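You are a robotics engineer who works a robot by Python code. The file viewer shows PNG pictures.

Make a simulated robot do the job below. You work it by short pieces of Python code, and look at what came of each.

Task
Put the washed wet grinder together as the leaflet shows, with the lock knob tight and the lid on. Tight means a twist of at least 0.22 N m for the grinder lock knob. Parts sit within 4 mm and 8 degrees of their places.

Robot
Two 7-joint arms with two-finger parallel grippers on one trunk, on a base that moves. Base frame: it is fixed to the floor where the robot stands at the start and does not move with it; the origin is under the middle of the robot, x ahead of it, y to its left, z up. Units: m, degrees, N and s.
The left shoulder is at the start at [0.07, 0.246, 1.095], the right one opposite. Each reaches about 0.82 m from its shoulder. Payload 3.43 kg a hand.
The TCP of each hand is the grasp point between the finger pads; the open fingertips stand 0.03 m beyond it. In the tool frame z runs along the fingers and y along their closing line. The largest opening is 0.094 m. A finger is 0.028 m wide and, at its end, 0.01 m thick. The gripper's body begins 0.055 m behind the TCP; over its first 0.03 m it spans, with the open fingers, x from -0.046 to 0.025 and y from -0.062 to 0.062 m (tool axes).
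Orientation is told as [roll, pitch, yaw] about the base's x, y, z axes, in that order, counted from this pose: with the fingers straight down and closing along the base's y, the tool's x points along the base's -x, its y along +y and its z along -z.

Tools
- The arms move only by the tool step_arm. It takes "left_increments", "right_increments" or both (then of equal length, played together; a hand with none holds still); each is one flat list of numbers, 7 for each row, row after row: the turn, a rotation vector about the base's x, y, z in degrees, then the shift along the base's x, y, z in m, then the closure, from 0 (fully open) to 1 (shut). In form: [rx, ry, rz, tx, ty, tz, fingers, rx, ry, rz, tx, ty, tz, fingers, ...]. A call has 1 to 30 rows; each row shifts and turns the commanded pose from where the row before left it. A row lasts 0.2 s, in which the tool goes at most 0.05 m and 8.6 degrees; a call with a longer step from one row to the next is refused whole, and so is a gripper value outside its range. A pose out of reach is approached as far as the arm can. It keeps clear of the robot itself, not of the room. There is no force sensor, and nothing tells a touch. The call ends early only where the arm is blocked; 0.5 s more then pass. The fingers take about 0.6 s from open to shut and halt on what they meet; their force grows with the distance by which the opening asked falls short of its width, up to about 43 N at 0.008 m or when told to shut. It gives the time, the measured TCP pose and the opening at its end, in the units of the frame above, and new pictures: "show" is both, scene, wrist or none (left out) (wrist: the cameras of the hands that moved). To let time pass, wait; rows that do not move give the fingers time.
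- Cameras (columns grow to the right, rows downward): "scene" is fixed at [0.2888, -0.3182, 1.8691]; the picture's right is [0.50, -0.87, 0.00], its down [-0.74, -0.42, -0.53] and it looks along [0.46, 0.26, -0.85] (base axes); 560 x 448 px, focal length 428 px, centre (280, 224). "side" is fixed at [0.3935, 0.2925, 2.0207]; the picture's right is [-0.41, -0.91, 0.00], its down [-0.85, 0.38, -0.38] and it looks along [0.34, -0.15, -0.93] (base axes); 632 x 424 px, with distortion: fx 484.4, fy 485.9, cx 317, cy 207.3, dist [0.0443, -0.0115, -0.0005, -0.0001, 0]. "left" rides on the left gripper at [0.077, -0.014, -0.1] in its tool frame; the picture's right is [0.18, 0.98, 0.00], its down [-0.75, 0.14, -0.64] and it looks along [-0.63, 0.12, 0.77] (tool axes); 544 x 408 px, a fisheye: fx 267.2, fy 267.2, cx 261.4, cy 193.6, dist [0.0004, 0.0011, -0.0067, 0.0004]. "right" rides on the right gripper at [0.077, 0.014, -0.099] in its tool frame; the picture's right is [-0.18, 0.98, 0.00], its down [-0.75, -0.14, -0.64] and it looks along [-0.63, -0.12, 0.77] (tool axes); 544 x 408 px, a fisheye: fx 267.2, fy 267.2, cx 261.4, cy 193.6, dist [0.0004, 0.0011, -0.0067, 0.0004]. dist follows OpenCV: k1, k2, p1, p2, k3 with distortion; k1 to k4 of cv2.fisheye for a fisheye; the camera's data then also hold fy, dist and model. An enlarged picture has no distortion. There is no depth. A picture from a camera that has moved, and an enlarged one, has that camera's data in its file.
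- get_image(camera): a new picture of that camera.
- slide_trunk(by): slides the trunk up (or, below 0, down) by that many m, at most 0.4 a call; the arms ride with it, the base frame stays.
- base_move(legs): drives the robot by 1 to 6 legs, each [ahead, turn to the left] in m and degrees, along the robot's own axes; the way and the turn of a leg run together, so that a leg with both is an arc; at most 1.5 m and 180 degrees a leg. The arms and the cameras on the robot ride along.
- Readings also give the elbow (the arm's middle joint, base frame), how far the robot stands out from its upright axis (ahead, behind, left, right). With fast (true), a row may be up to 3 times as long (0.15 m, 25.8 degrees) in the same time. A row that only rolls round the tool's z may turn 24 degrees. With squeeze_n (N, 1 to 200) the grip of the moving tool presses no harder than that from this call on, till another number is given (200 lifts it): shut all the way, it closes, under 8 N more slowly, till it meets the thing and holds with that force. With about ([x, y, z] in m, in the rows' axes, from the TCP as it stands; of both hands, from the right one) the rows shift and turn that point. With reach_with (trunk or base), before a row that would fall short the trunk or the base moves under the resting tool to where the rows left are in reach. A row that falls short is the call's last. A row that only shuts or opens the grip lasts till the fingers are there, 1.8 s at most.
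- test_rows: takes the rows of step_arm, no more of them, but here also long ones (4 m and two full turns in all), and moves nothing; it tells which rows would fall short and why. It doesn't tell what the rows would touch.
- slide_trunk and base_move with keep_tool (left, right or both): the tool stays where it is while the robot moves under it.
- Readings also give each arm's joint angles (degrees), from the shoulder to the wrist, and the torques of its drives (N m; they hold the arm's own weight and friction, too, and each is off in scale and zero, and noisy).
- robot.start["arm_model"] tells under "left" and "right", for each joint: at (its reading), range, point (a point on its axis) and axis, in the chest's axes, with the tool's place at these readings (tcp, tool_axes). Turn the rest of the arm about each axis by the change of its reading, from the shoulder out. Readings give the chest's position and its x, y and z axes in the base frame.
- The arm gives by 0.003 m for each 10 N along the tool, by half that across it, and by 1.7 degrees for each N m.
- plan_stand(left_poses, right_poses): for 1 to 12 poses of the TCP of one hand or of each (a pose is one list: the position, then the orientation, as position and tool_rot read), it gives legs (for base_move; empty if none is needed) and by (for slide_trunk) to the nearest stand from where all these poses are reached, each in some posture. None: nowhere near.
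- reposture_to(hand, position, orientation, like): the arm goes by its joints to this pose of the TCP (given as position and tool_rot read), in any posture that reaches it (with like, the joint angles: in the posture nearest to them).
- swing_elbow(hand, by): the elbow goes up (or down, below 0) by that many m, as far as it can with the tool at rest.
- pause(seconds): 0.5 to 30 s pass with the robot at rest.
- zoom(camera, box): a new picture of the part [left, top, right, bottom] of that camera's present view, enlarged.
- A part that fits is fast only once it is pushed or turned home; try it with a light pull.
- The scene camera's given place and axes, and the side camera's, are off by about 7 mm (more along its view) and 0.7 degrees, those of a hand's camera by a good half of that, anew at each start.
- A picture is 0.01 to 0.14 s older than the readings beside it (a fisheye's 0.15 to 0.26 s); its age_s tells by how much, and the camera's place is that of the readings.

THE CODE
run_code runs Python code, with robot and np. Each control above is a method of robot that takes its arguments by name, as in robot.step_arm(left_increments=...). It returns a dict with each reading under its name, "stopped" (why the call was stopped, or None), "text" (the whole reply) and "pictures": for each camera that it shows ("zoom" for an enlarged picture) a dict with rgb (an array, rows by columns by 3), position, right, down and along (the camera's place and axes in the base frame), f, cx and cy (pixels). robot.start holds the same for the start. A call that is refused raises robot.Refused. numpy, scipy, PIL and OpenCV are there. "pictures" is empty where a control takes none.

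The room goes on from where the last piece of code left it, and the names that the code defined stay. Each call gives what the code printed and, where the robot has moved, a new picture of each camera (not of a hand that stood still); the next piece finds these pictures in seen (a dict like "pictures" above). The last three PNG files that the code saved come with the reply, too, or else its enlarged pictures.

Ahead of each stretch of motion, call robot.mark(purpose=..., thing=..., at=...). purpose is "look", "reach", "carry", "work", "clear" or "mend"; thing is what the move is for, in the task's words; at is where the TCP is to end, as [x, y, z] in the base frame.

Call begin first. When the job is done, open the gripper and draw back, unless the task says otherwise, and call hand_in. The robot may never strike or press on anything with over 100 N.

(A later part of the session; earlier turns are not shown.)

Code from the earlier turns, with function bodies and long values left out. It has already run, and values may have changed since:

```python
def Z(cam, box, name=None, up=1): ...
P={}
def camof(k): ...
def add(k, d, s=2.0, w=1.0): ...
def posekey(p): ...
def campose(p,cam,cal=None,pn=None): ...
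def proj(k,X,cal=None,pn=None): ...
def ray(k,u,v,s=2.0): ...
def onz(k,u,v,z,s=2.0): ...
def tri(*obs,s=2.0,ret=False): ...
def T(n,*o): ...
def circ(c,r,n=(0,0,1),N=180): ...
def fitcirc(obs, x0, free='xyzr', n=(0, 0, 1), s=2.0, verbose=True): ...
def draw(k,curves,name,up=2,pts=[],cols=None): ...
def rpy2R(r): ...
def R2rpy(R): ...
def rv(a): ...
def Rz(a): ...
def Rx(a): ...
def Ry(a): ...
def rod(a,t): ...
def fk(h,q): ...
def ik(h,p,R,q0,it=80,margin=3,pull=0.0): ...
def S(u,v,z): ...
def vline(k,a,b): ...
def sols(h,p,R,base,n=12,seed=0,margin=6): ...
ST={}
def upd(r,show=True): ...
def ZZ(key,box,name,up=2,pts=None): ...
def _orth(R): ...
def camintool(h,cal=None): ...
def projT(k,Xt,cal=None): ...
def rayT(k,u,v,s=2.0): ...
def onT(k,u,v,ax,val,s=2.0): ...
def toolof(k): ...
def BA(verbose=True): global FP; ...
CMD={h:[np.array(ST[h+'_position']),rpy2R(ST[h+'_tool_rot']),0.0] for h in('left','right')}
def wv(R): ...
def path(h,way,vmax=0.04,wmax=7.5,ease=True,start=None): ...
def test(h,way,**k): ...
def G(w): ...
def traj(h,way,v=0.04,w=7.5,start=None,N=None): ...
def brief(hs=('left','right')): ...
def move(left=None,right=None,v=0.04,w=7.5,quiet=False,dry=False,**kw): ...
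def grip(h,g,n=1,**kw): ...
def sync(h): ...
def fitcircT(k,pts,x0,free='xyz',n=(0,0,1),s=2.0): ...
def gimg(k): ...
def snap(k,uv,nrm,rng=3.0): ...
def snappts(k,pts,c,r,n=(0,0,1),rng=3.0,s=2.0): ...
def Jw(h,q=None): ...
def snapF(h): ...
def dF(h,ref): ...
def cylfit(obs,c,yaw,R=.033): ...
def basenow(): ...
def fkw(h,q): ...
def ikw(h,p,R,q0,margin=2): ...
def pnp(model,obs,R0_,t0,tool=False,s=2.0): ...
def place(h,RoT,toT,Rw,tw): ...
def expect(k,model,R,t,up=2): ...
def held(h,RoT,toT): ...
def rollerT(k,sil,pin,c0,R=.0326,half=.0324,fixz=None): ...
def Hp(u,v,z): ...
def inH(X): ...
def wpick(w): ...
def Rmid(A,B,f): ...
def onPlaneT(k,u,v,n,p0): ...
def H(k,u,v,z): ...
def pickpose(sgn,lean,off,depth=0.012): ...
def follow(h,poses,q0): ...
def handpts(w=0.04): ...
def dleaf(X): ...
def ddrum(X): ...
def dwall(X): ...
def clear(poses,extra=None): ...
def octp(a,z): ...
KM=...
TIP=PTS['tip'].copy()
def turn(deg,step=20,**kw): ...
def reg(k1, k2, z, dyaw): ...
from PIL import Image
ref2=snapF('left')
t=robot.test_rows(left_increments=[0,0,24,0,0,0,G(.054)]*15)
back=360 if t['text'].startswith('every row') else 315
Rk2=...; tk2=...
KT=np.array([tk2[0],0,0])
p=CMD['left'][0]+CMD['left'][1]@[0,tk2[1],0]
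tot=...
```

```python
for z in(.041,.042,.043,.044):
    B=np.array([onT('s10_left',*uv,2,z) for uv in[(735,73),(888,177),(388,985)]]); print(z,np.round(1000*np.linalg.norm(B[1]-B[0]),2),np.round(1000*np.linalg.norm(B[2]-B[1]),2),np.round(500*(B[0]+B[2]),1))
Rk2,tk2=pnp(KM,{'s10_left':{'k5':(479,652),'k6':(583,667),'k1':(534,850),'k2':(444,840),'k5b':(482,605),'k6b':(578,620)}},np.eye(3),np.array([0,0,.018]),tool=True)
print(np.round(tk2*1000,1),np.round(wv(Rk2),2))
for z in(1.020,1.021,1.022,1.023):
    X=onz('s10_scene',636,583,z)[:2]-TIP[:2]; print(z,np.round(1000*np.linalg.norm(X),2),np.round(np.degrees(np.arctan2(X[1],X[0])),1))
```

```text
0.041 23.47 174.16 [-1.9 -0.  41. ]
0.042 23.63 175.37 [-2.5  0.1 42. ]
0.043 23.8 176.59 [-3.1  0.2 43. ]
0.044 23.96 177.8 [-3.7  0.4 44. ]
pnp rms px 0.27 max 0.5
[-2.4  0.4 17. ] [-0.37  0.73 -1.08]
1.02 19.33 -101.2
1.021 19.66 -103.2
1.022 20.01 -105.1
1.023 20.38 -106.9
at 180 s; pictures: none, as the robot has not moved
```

```python
def regrip(back=360,dz=-0.0012):
    r=move(left=[dict(dp=[0,0,dz],g=G(.053),n=2)],quiet=True)
    t=robot.test_rows(left_increments=[0,0,back/15,0,0,0,G(.053)]*15)
    if not t['text'].startswith('every row'): back-=45
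    turn(-back,step=24)
    grip('left',1.0)
    return back
def screw(chunks):
    tot=0
    for a in chunks:
        r=turn(a,step=24); tot+=a
        if ST['left_joint torques'][6]<-0.42 or ST['left_width']>0.0373 or r['stopped']: print('torque rose'); break
    print(tot,ST["left joints allow a turn about the tool's z of"]); return tot
b=regrip(360,-0.0018)
tot=screw([120,120,120] if b==360 else [120,120,75])
ZZ('s11_left',[150,20,390,260],'a.png',pts=[])
ZZ('s11_scene',[315,160,375,220],'b.png',pts=[])
```

```text
>> ["left joints allow a turn about the tool's z of: [20.0, -350.0]"]
left pos [0.8992, -0.1489, 1.0526] rot [0.1, 0.1, 98.2] w 0.0527 | meas-cmd mm [-0.2 -1.5  0.6] deg [-0.1  0.1  0.2]
   q [122.8, -19.4, 30.9, 57.0, 4.6, -78.1, 166.9] tau [22.04, 6.68, 1.54, -9.09, 0.23, -0.22, -0.21] elbow [0.6728, 0.0754, 1.3507]
clock 184.9 chest [0.3513, -0.0202, 1.227] stopped None
left pos [0.8996, -0.1468, 1.0521] rot [0.0, 0.1, 98.2] w 0.0367 | meas-cmd mm [0.2 0.6 0.1] deg [-0.1 -0.   0.2]
   q [122.8, -19.4, 30.8, 57.1, 4.5, -78.0, 166.8] tau [21.85, 6.63, 2.97, -7.78, 0.33, -0.28, -0.29] elbow [0.6728, 0.0754, 1.3507]
clock 186.0 chest [0.3519, -0.0206, 1.227] stopped None
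left pos [0.8969, -0.1446, 1.0532] rot [-0.1, -0.3, -21.6] w 0.0367 | meas-cmd mm [ 0.6 -1.2  1.2] deg [-0.2 -0.2  0.4]
   q [113.7, -7.8, 52.9, 59.2, -22.5, -85.3, 61.7] tau [22.69, 4.58, 6.14, -5.03, 0.4, -0.37, -0.3] elbow [0.7074, 0.1245, 1.3275]
clock 187.5 chest [0.353, -0.0215, 1.2283] stopped None
left pos [0.9009, -0.1436, 1.052] rot [0.2, 0.0, -142.1] w 0.0367 | meas-cmd mm [-0.5 -0.9  0. ] deg [-0.2 -0.1 -0.1]
   q [100.9, -1.9, 75.4, 57.7, -41.8, -100.3, -47.3] tau [24.42, 2.78, 7.91, -3.5, 0.08, -0.5, -0.26] elbow [0.7311, 0.1435, 1.2728]
clock 189.1 chest [0.3531, -0.0214, 1.224] stopped None
left pos [0.8985, -0.1465, 1.0512] rot [0.0, 0.1, 98.1] w 0.0367 | meas-cmd mm [-0.9  0.9 -0.8] deg [-0.1 -0.   0.1]
   q [89.5, -1.5, 94.6, 57.2, -55.2, -114.4, -158.8] tau [24.81, 1.26, 8.12, 0.21, 0.28, -0.19, -0.18] elbow [0.732, 0.1451, 1.2239]
clock 190.7 chest [0.3529, -0.0221, 1.223] stopped None
360 [20.0, -360.0]
s11_left {}
s11_scene {}
at 191 s; pictures: scene, side, a.png, b.png
```

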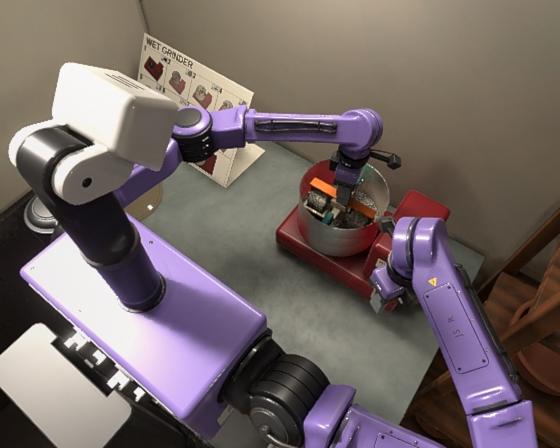

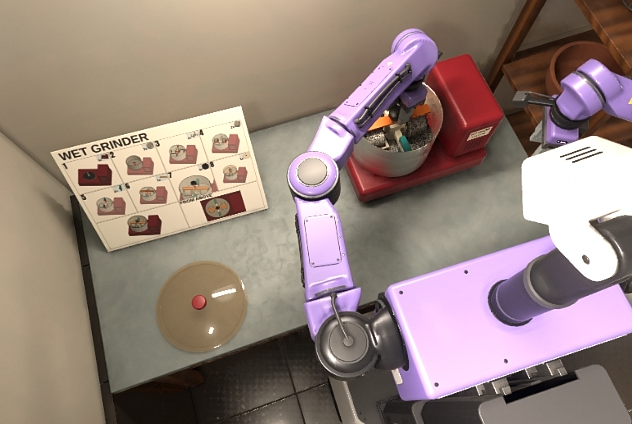

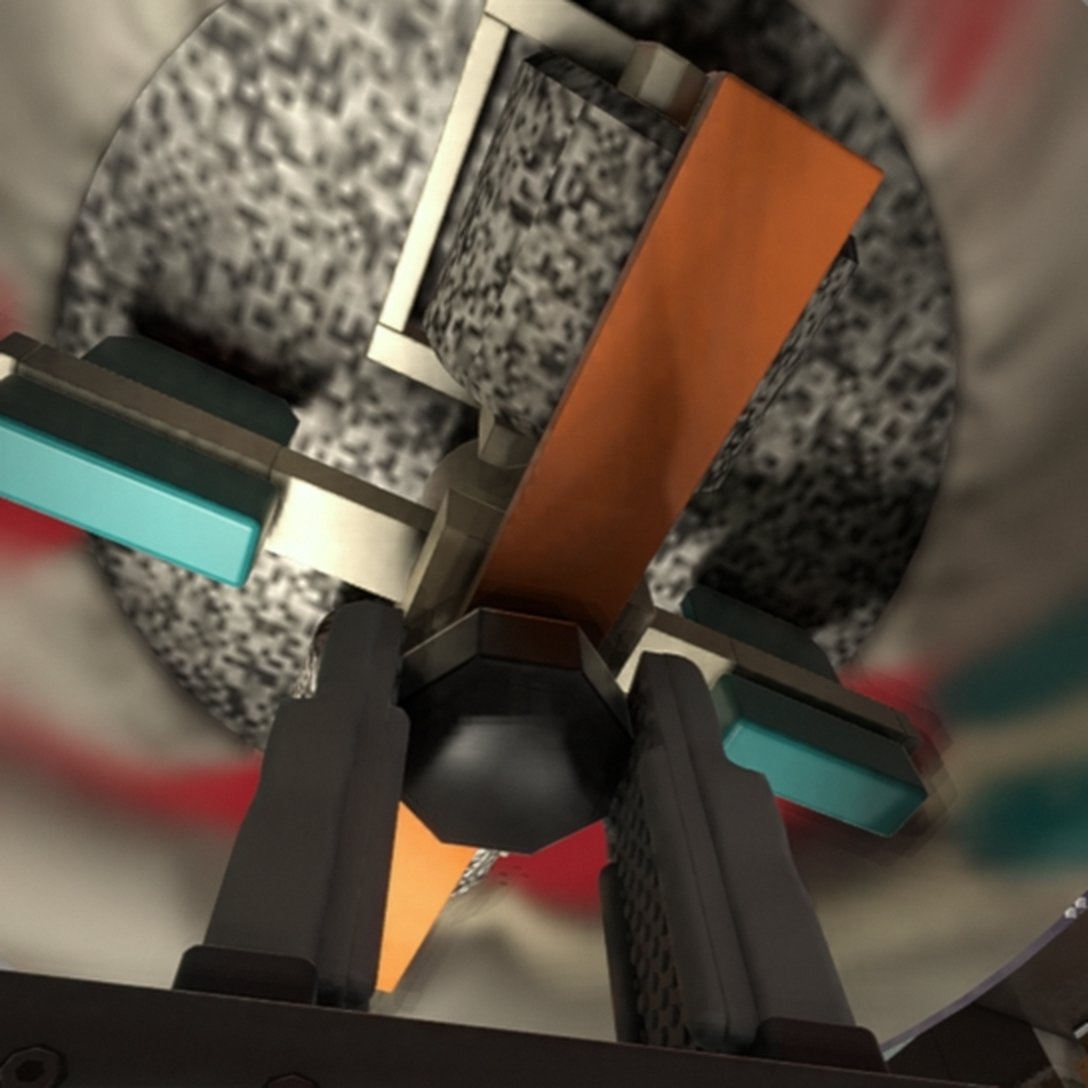

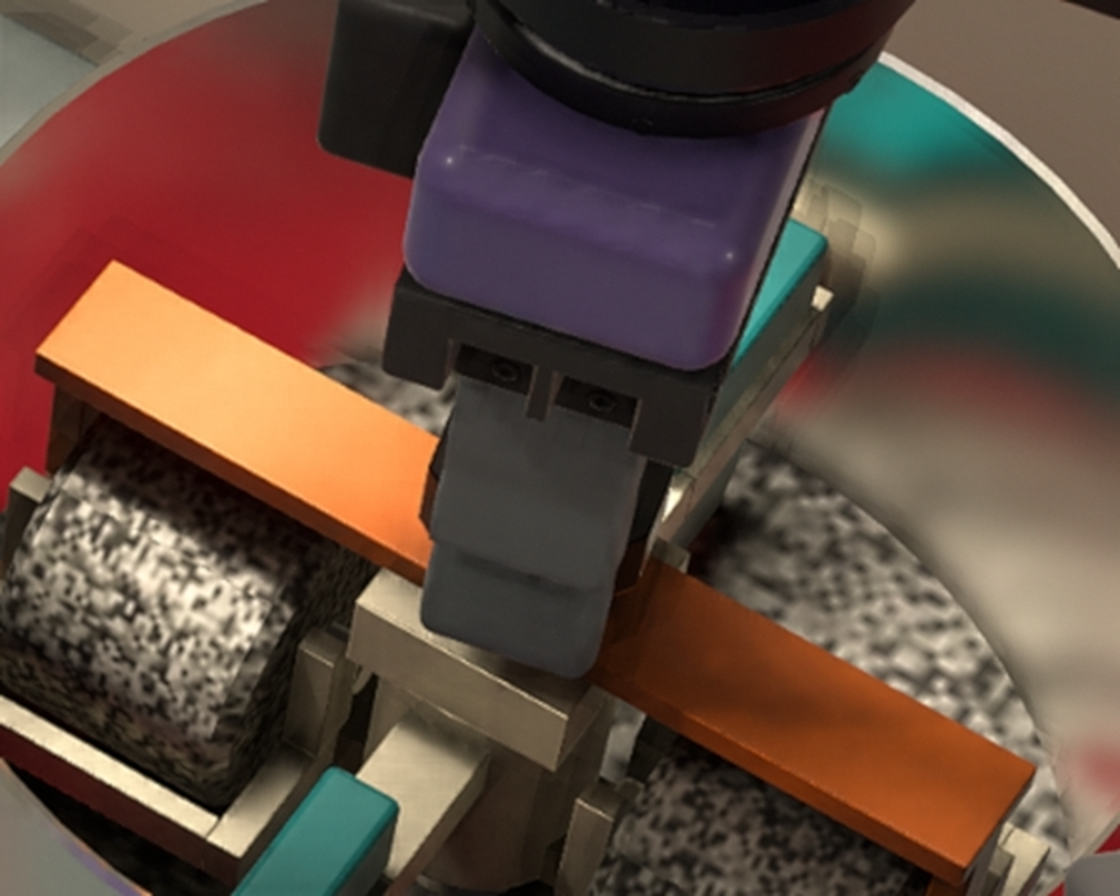

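```python
A=P['s10_scene']['rgb']; B=P['s11_scene']['rgb']
def enh(x): return np.clip(255*(x/255.)**0.55,0,255).astype(np.uint8)
im=np.hstack([enh(A[200:320,195:350]),enh(B[200:320,195:350])]); Image.fromarray(im).resize((1240,480),Image.BICUBIC).save('d.png')
Rk2,tk2=pnp(KM,{'s11_left':{'k5':(479,654),'k6':(583,670),'k1':(533,853),'k2':(444,843),'k5b':(482,608),'k6b':(578,622)}},np.eye(3),np.array([0,0,.018]),tool=True)
print(np.round(tk2*1000,1),np.round(wv(Rk2),2))
for z in(.041,.042,.043):
    B=np.array([onT('s11_left',*uv,2,z) for uv in[(728,72),(884,174),(391,991)]]); print(z,np.round(1000*np.linalg.norm(B[1]-B[0]),2),np.round(1000*np.linalg.norm(B[2]-B[1]),2),np.round(500*(B[0]+B[2]),1))
```

```text
pnp rms px 0.29 max 0.5
[-2.6  0.4 16.6] [-0.37  0.46 -0.95]
0.041 23.61 175.92 [-2.9  0.  41. ]
0.042 23.77 177.15 [-3.5  0.2 42. ]
0.043 23.94 178.38 [-4.1  0.3 43. ]
at 191 s; pictures: d.png
```

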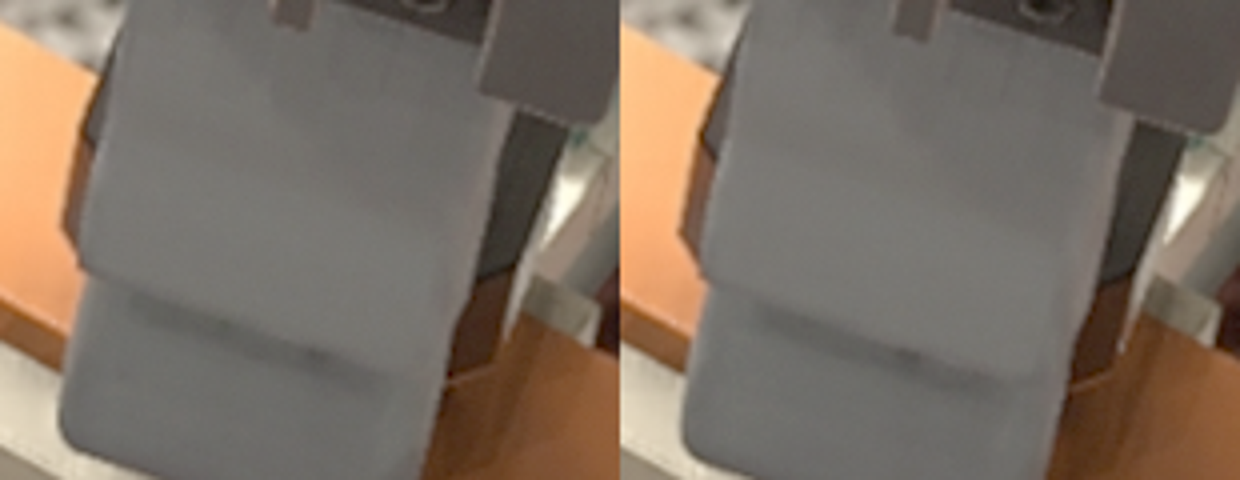

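```python
b=regrip(360,-0.0006)
tot=screw([72,72,72,72,72] if b==360 else [72,72,72,72,27])
ZZ('s12_left',[150,20,390,260],'a.png',pts=[])
ZZ('s12_scene',[315,160,375,220],'b.png',pts=[])
```

```text
>> ["left joints allow a turn about the tool's z of: [20.0, -350.0]"]
left pos [0.9001, -0.1473, 1.0522] rot [0.0, 0.3, 98.2] w 0.0527 | meas-cmd mm [0.7 0.1 0.8] deg [-0.3 -0.   0.2]
   q [123.3, -19.8, 30.3, 56.7, 5.7, -78.4, 166.6] tau [21.7, 6.93, 2.06, -9.59, 0.15, -0.16, -0.34] elbow [0.6729, 0.0746, 1.3508]
clock 195.1 chest [0.3524, -0.0211, 1.2235] stopped None
left pos [0.9002, -0.1469, 1.0517] rot [0.0, 0.2, 98.2] w 0.0365 | meas-cmd mm [0.8 0.5 0.3] deg [-0.2 -0.   0.2]
   q [123.2, -19.8, 30.3, 56.7, 5.7, -78.4, 166.5] tau [22.03, 6.76, 2.02, -9.91, 0.14, -0.1, -0.18] elbow [0.6729, 0.0746, 1.3508]
clock 196.2 chest [0.3524, -0.021, 1.2235] stopped None
left pos [0.8977, -0.1458, 1.0497] rot [0.0, -0.1, 25.8] w 0.0365 | meas-cmd mm [ 1.4 -0.  -1.7] deg [ 0.  -0.1 -0.2]
   q [118.3, -11.8, 44.7, 58.5, -12.4, -82.2, 103.9] tau [22.48, 6.15, 5.31, -6.94, 0.47, -0.34, -0.34] elbow [0.6972, 0.1103, 1.3348]
clock 197.4 chest [0.3527, -0.0214, 1.2222] stopped None
left pos [0.8981, -0.1421, 1.0513] rot [0.0, -0.3, -46.0] w 0.0365 | meas-cmd mm [ 1.1  0.3 -0.1] deg [-0.2 -0.2 -0. ]
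   q [111.0, -5.4, 58.8, 59.4, -28.0, -89.0, 40.9] tau [22.69, 4.84, 6.13, -4.98, 0.3, -0.9, -0.34] elbow [0.7119, 0.1323, 1.3119]
clock 198.4 chest [0.3532, -0.0217, 1.2243] stopped None
left pos [0.9005, -0.1435, 1.0505] rot [0.1, 0.0, -118.0] w 0.0365 | meas-cmd mm [ 0.1 -1.6 -0.9] deg [-0.  -0.1 -0. ]
   q [103.7, -2.3, 71.5, 58.3, -38.4, -97.8, -24.7] tau [24.8, 4.02, 6.8, -3.22, 0.18, -0.58, -0.3] elbow [0.7262, 0.1408, 1.2803]
clock 199.6 chest [0.3526, -0.0223, 1.2193] stopped None
left pos [0.9013, -0.1453, 1.0506] rot [0.0, 0.1, 170.0] w 0.0365 | meas-cmd mm [-0.6 -0.3 -0.8] deg [-0.  -0.1 -0. ]
   q [96.1, -1.3, 83.7, 57.3, -47.8, -106.3, -91.5] tau [23.87, 3.09, 8.0, -2.03, 0.24, -0.64, -0.31] elbow [0.7294, 0.1471, 1.2501]
clock 200.6 chest [0.3537, -0.0212, 1.2232] stopped None
left pos [0.8986, -0.1474, 1.0507] rot [-0.1, 0.0, 98.0] w 0.0365 | meas-cmd mm [-0.8  0.  -0.7] deg [ 0.  -0.1 -0. ]
   q [90.3, -1.3, 94.2, 57.8, -54.3, -114.4, -158.4] tau [30.64, -0.29, 9.95, -0.02, 0.78, -0.39, -0.21] elbow [0.7357, 0.1471, 1.2208]
clock 202.6 chest [0.3534, -0.0214, 1.217] stopped None
360 [20.0, -360.0]
s12_left {}
s12_scene {}
at 203 s; pictures: scene, side, a.png, b.png
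```

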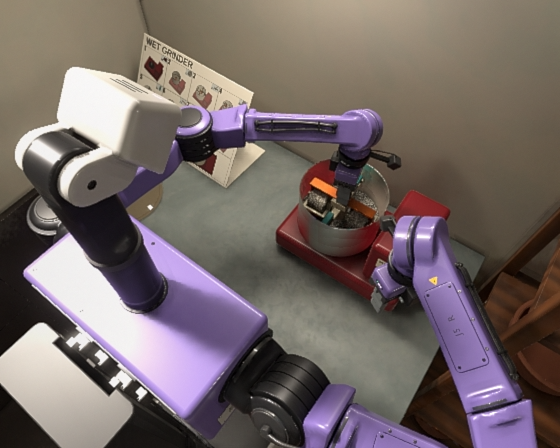

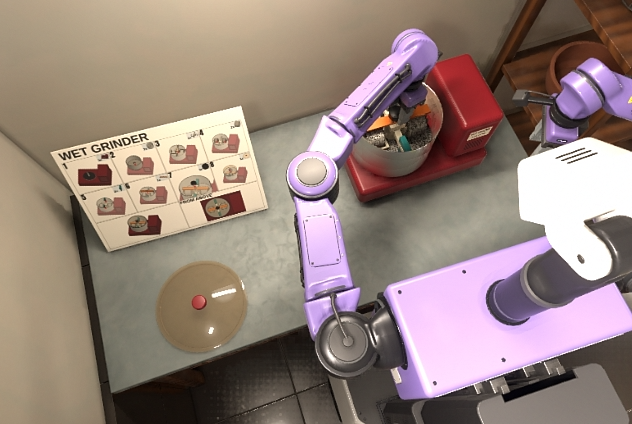

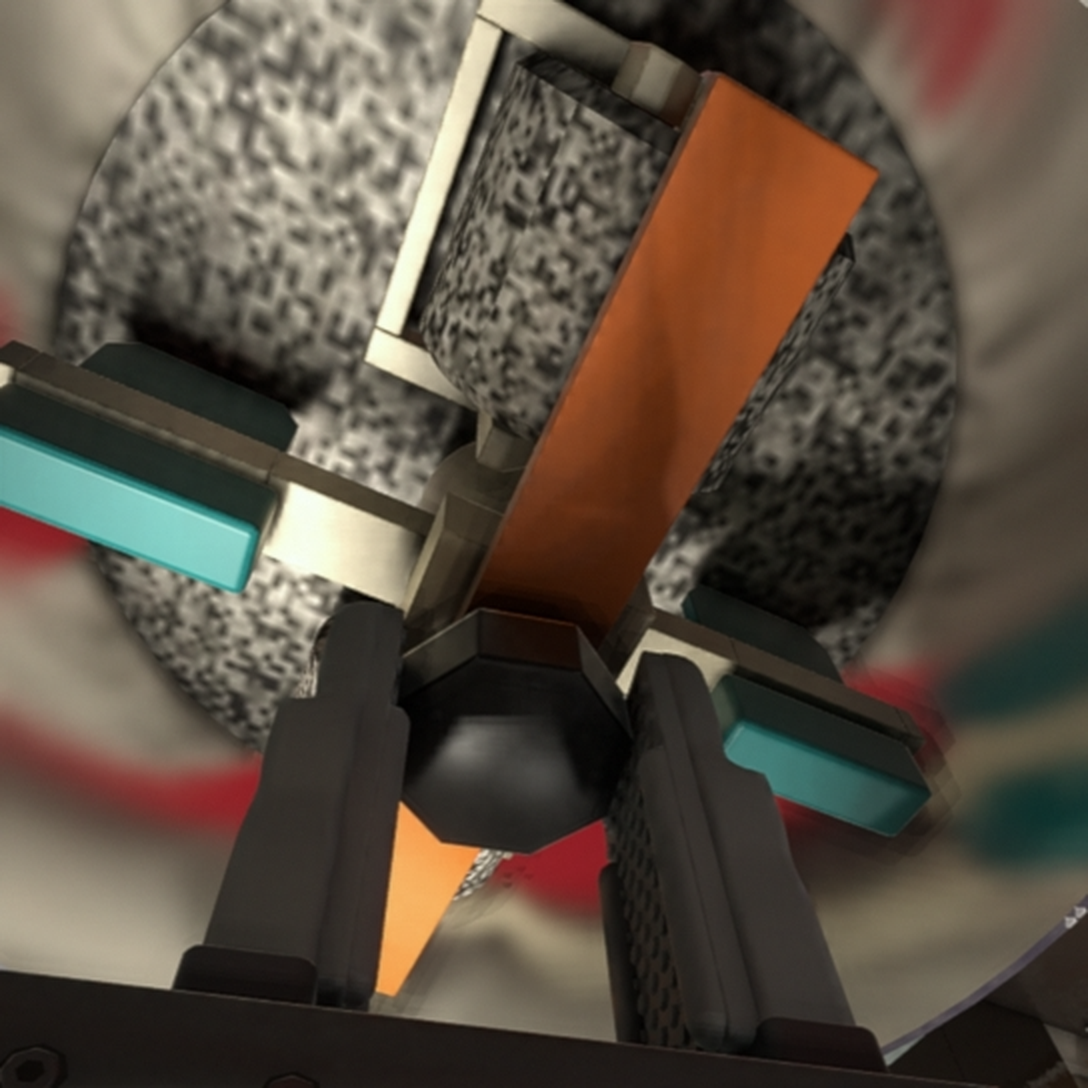

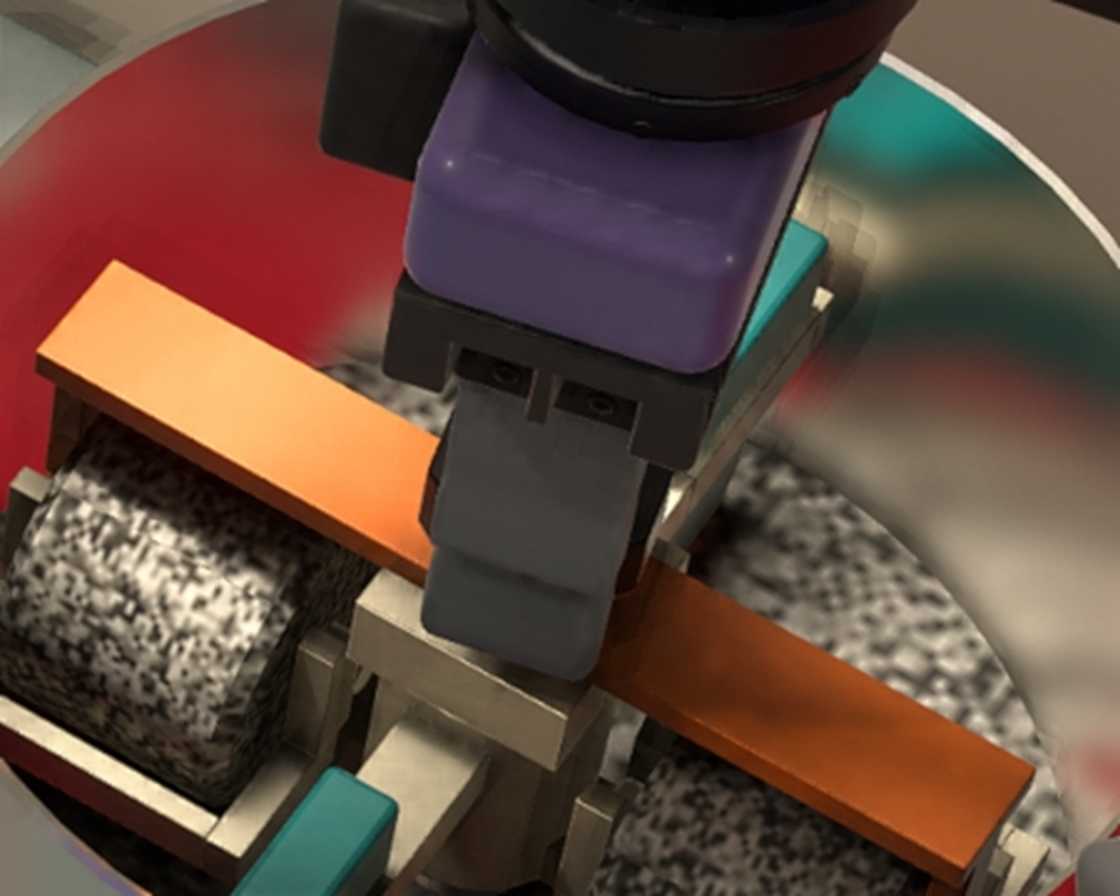

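```python
b=regrip(360,-0.0010)
tot=screw([45]*8 if b==360 else [45]*7)
ZZ('s13_left',[150,20,390,260],'a.png',pts=[])
ZZ('s13_scene',[315,160,375,220],'b.png',pts=[])
```

```text
>> ["left joints allow a turn about the tool's z of: [20.0, -360.0]"]
left pos [0.8994, -0.1462, 1.0504] rot [-0.1, 0.0, 98.3] w 0.0527 | meas-cmd mm [-0.   1.2 -0. ] deg [ 0.  -0.1  0.3]
   q [123.3, -19.0, 31.5, 57.0, 4.4, -79.0, 167.5] tau [21.9, 8.22, 2.45, -9.74, 0.14, -0.16, -0.24] elbow [0.6753, 0.0797, 1.348]
clock 208.2 chest [0.3525, -0.0224, 1.2195] stopped None
left pos [0.8996, -0.1472, 1.0518] rot [-0.1, 0.0, 98.1] w 0.0365 | meas-cmd mm [0.2 0.2 1.4] deg [ 0.  -0.1  0.1]
   q [123.3, -19.0, 31.5, 56.9, 4.4, -79.1, 167.3] tau [22.18, 6.56, 1.98, -9.57, 0.19, -0.25, -0.3] elbow [0.6761, 0.0789, 1.3482]
clock 209.3 chest [0.3524, -0.0224, 1.2195] stopped None
left pos [0.898, -0.1461, 1.0504] rot [-0.3, -0.3, 53.4] w 0.0365 | meas-cmd mm [ 0.8  0.8 -0. ] deg [ 0.1 -0.4  0.4]
   q [120.7, -14.2, 40.1, 58.1, -6.7, -80.9, 128.4] tau [20.81, 5.61, 4.61, -7.23, 0.36, -0.44, -0.45] elbow [0.6872, 0.0973, 1.3413]
clock 210.2 chest [0.3524, -0.0217, 1.2183] stopped None
torque rose
45 [330.0, -50.0]
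s13_left {}
s13_scene {}
at 210 s; pictures: scene, left, side, a.png, b.png
```

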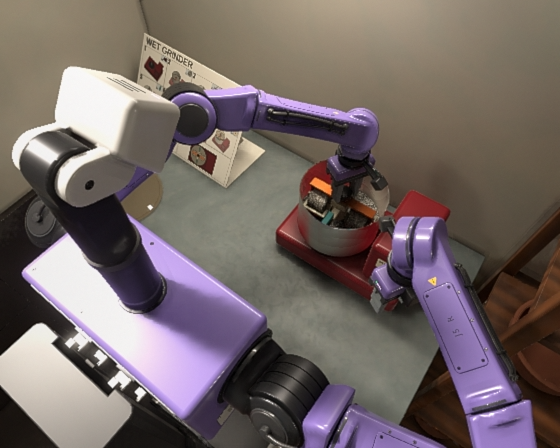

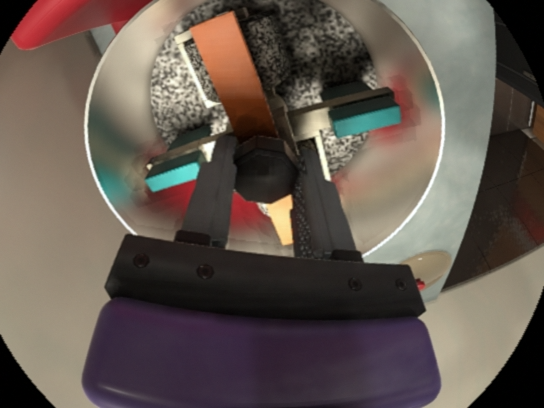

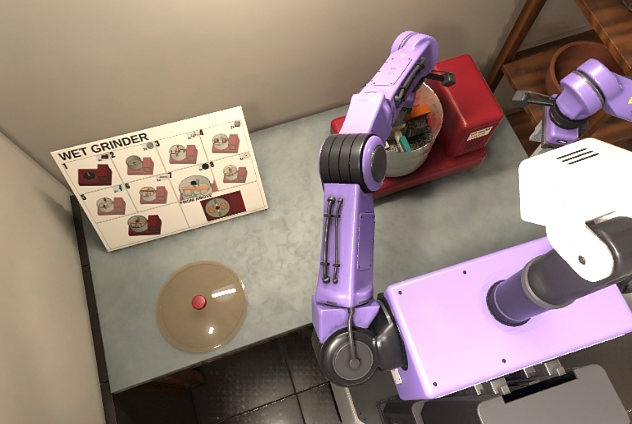

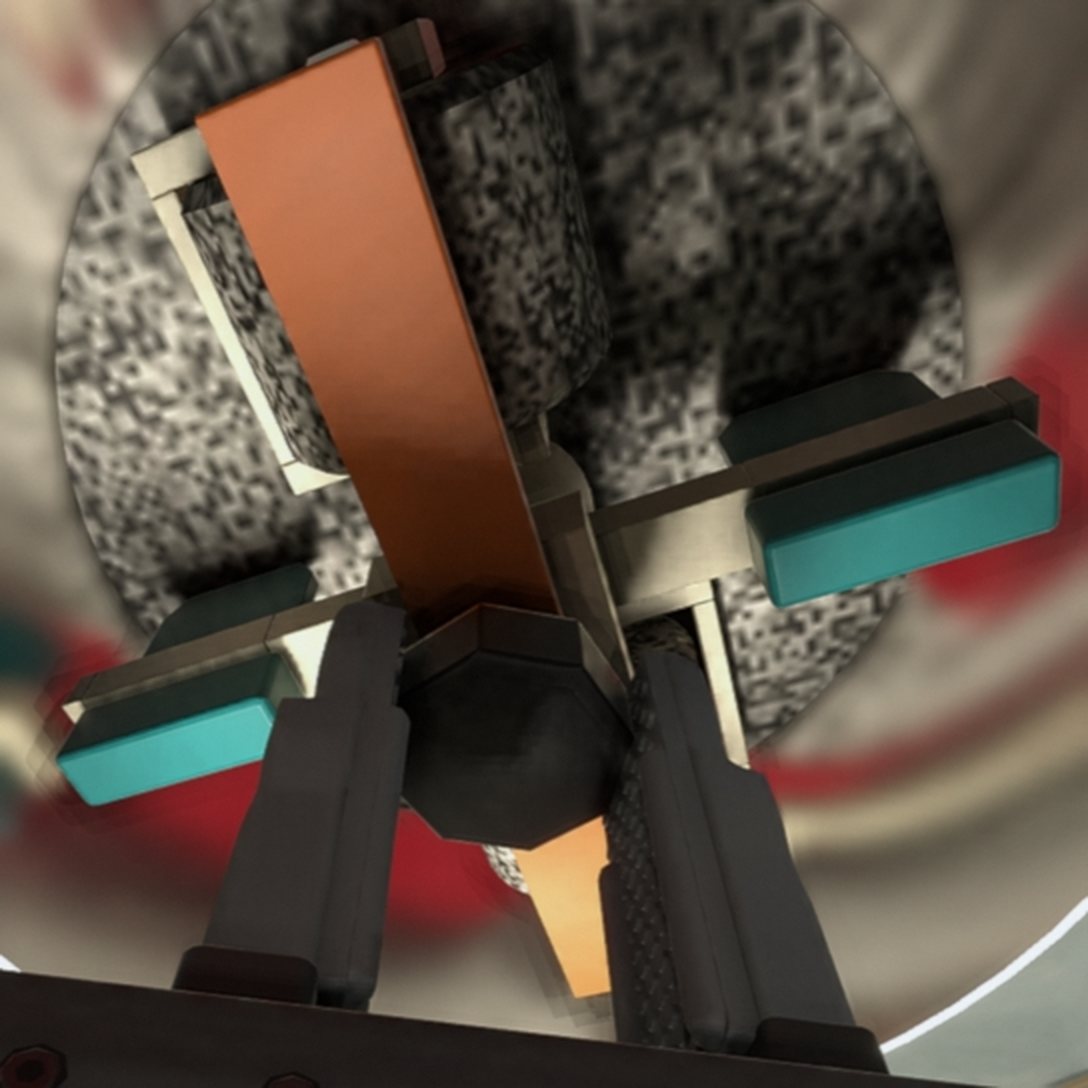

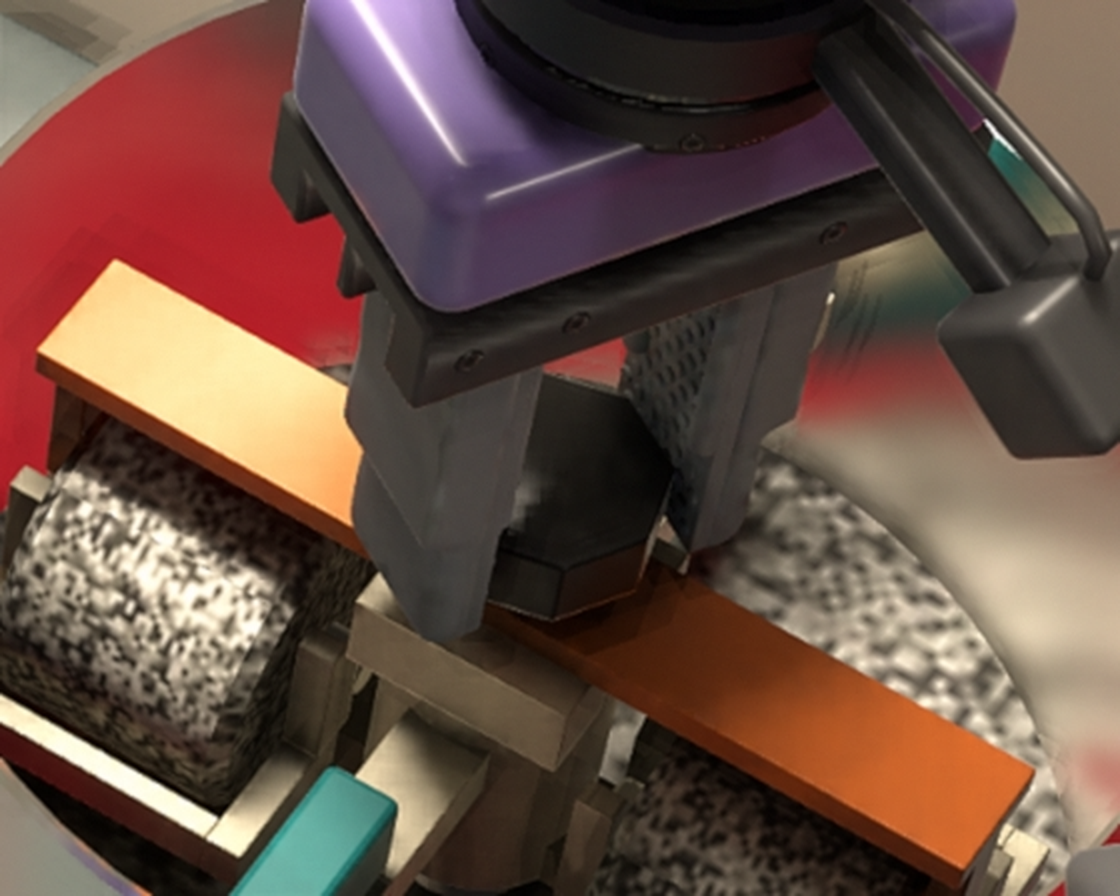

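```python
for i in range(6):
    r=turn(15)
    if ST['left_joint torques'][6]<-0.62 or ST['left_width']>0.0373 or r['stopped']: break
ZZ('s14_left',[150,20,390,260],'a.png',pts=[])
ZZ('s14_scene',[315,160,375,220],'b.png',pts=[])
```

```text
left pos [0.8978, -0.1458, 1.0504] rot [-0.1, 0.0, 38.1] w 0.0365 | meas-cmd mm [ 1.1  0.5 -0. ] deg [-0.1 -0.1  0.1]
   q [119.6, -12.9, 42.5, 58.2, -9.4, -81.7, 114.6] tau [21.01, 3.84, 5.34, -6.45, 0.49, -0.41, -0.54] elbow [0.6906, 0.1026, 1.3355]
clock 211.1 chest [0.3523, -0.0216, 1.2183] stopped None
left pos [0.8974, -0.1458, 1.0515] rot [-0.2, -0.3, 23.1] w 0.0365 | meas-cmd mm [ 1.1 -0.2  1.1] deg [-0.1 -0.4  0.1]
   q [118.7, -11.6, 44.8, 58.7, -12.4, -82.3, 101.3] tau [21.16, 4.87, 5.58, -4.9, 0.46, -0.48, -0.58] elbow [0.6911, 0.1104, 1.3341]
clock 211.7 chest [0.3526, -0.0216, 1.2183] stopped None
left pos [0.8974, -0.1454, 1.0515] rot [-0.3, -0.1, 8.1] w 0.0365 | meas-cmd mm [ 1.3 -0.5  1.1] deg [-0.3 -0.1  0.1]
   q [116.8, -9.6, 48.9, 58.8, -16.8, -84.3, 89.0] tau [20.19, 4.5, 5.82, -4.56, 0.69, -0.8, -0.64] elbow [0.6982, 0.1145, 1.3264]
clock 212.5 chest [0.3529, -0.0219, 1.2175] stopped None
s14_left {}
s14_scene {}
at 212 s; pictures: scene, left, side, a.png, b.png
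```

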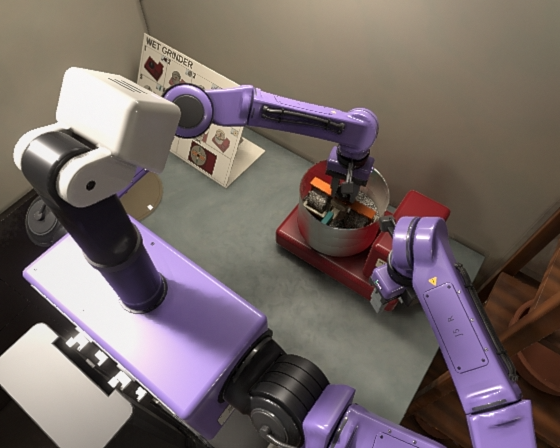

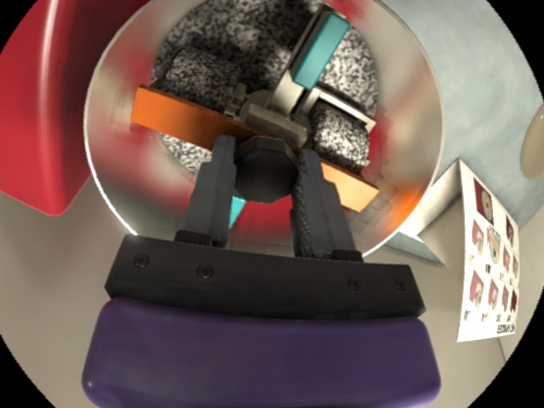

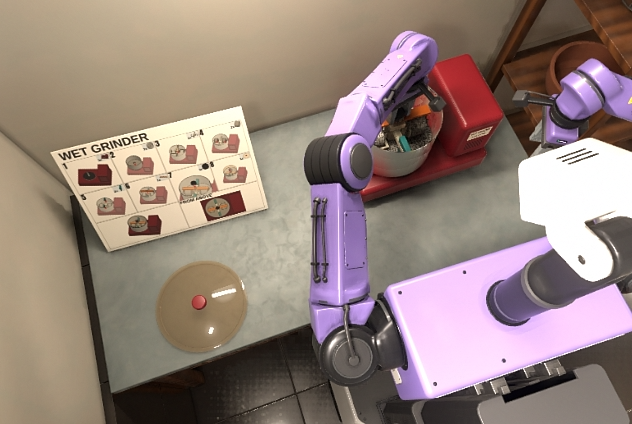

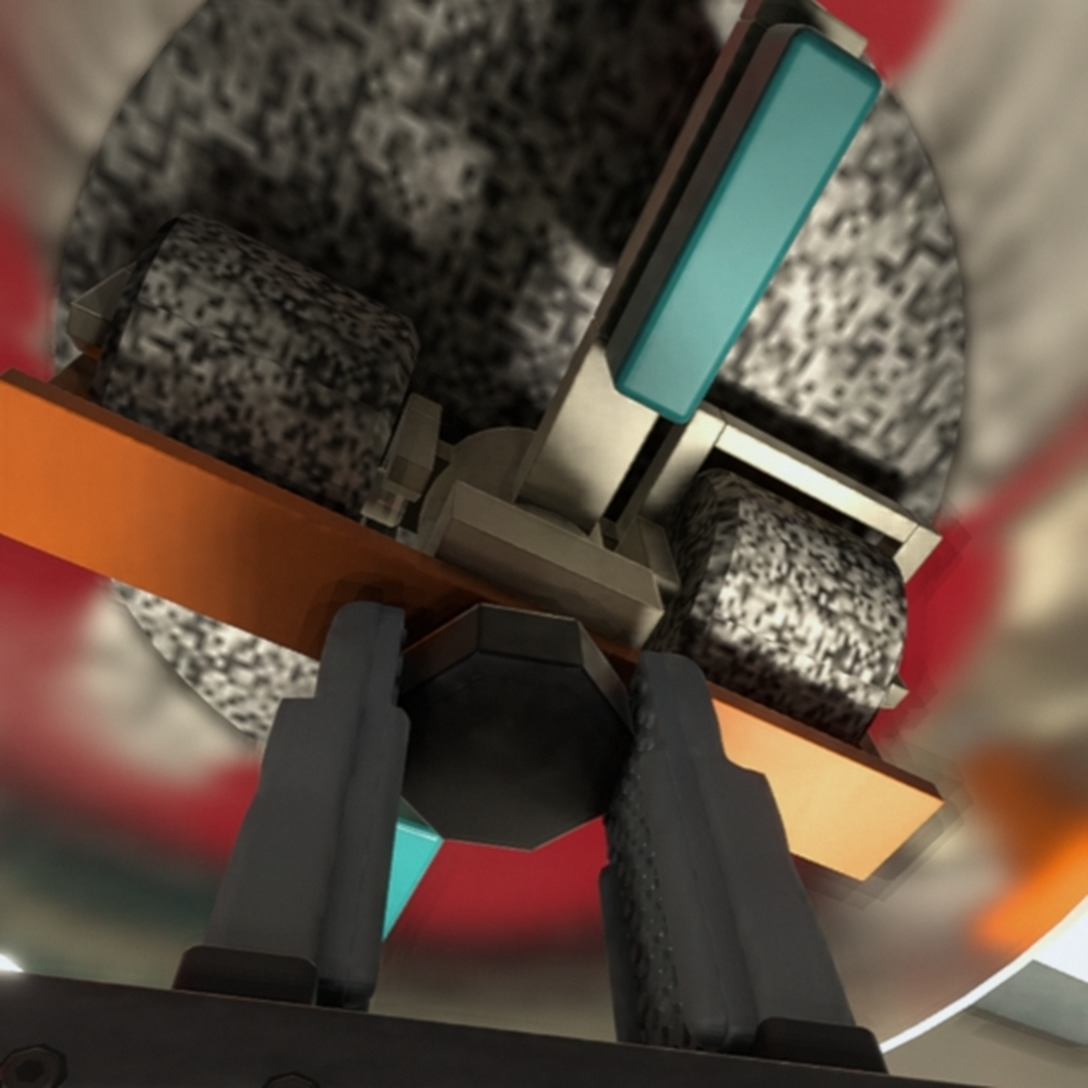

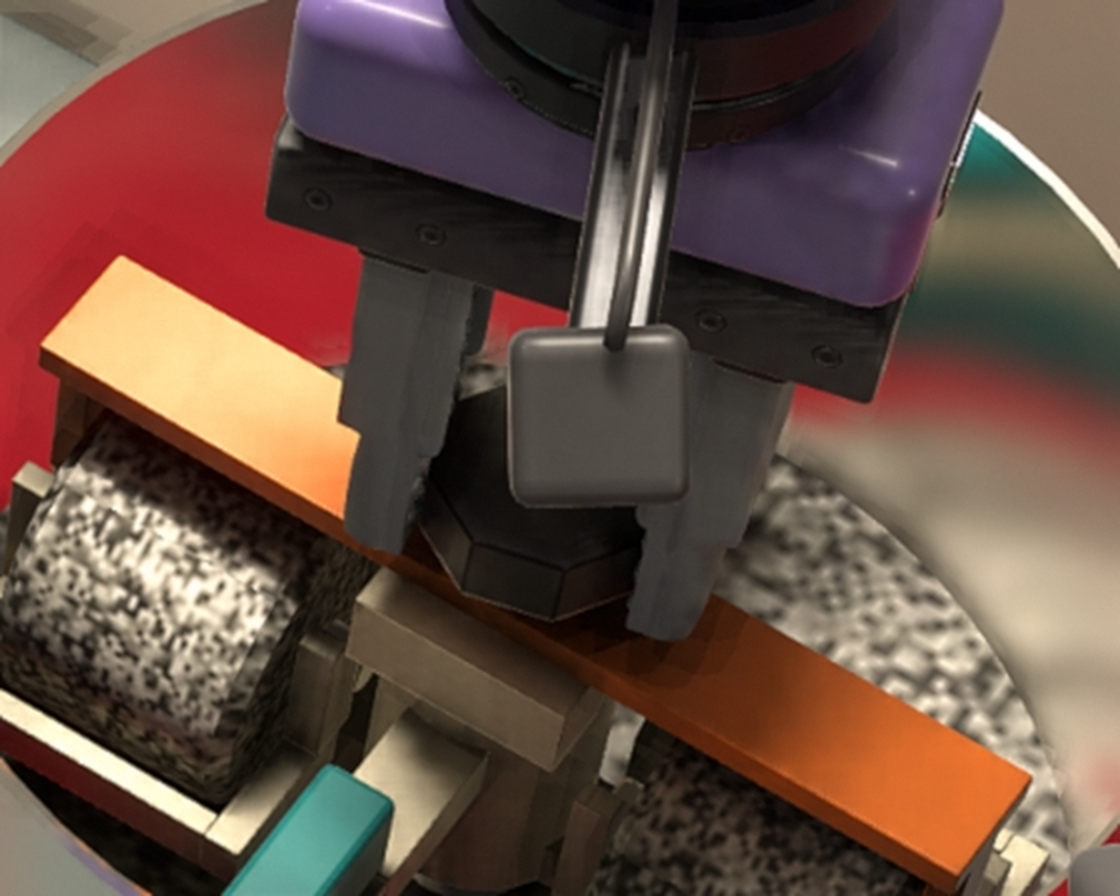

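```python
ZZ('t0_side',[140,250,260,360],'a.png',pts=['lid'])
ZZ('t0_scene',[95,150,185,235],'b.png',pts=['lid'])
ZZ('t0l_side',[110,160,260,245],'c.png',pts=[])
```

```text
t0_side {'lid': (619, 398)}
t0_scene {'lid': (369, 387)}
t0l_side {}
at 212 s; pictures: a.png, b.png, c.png
```

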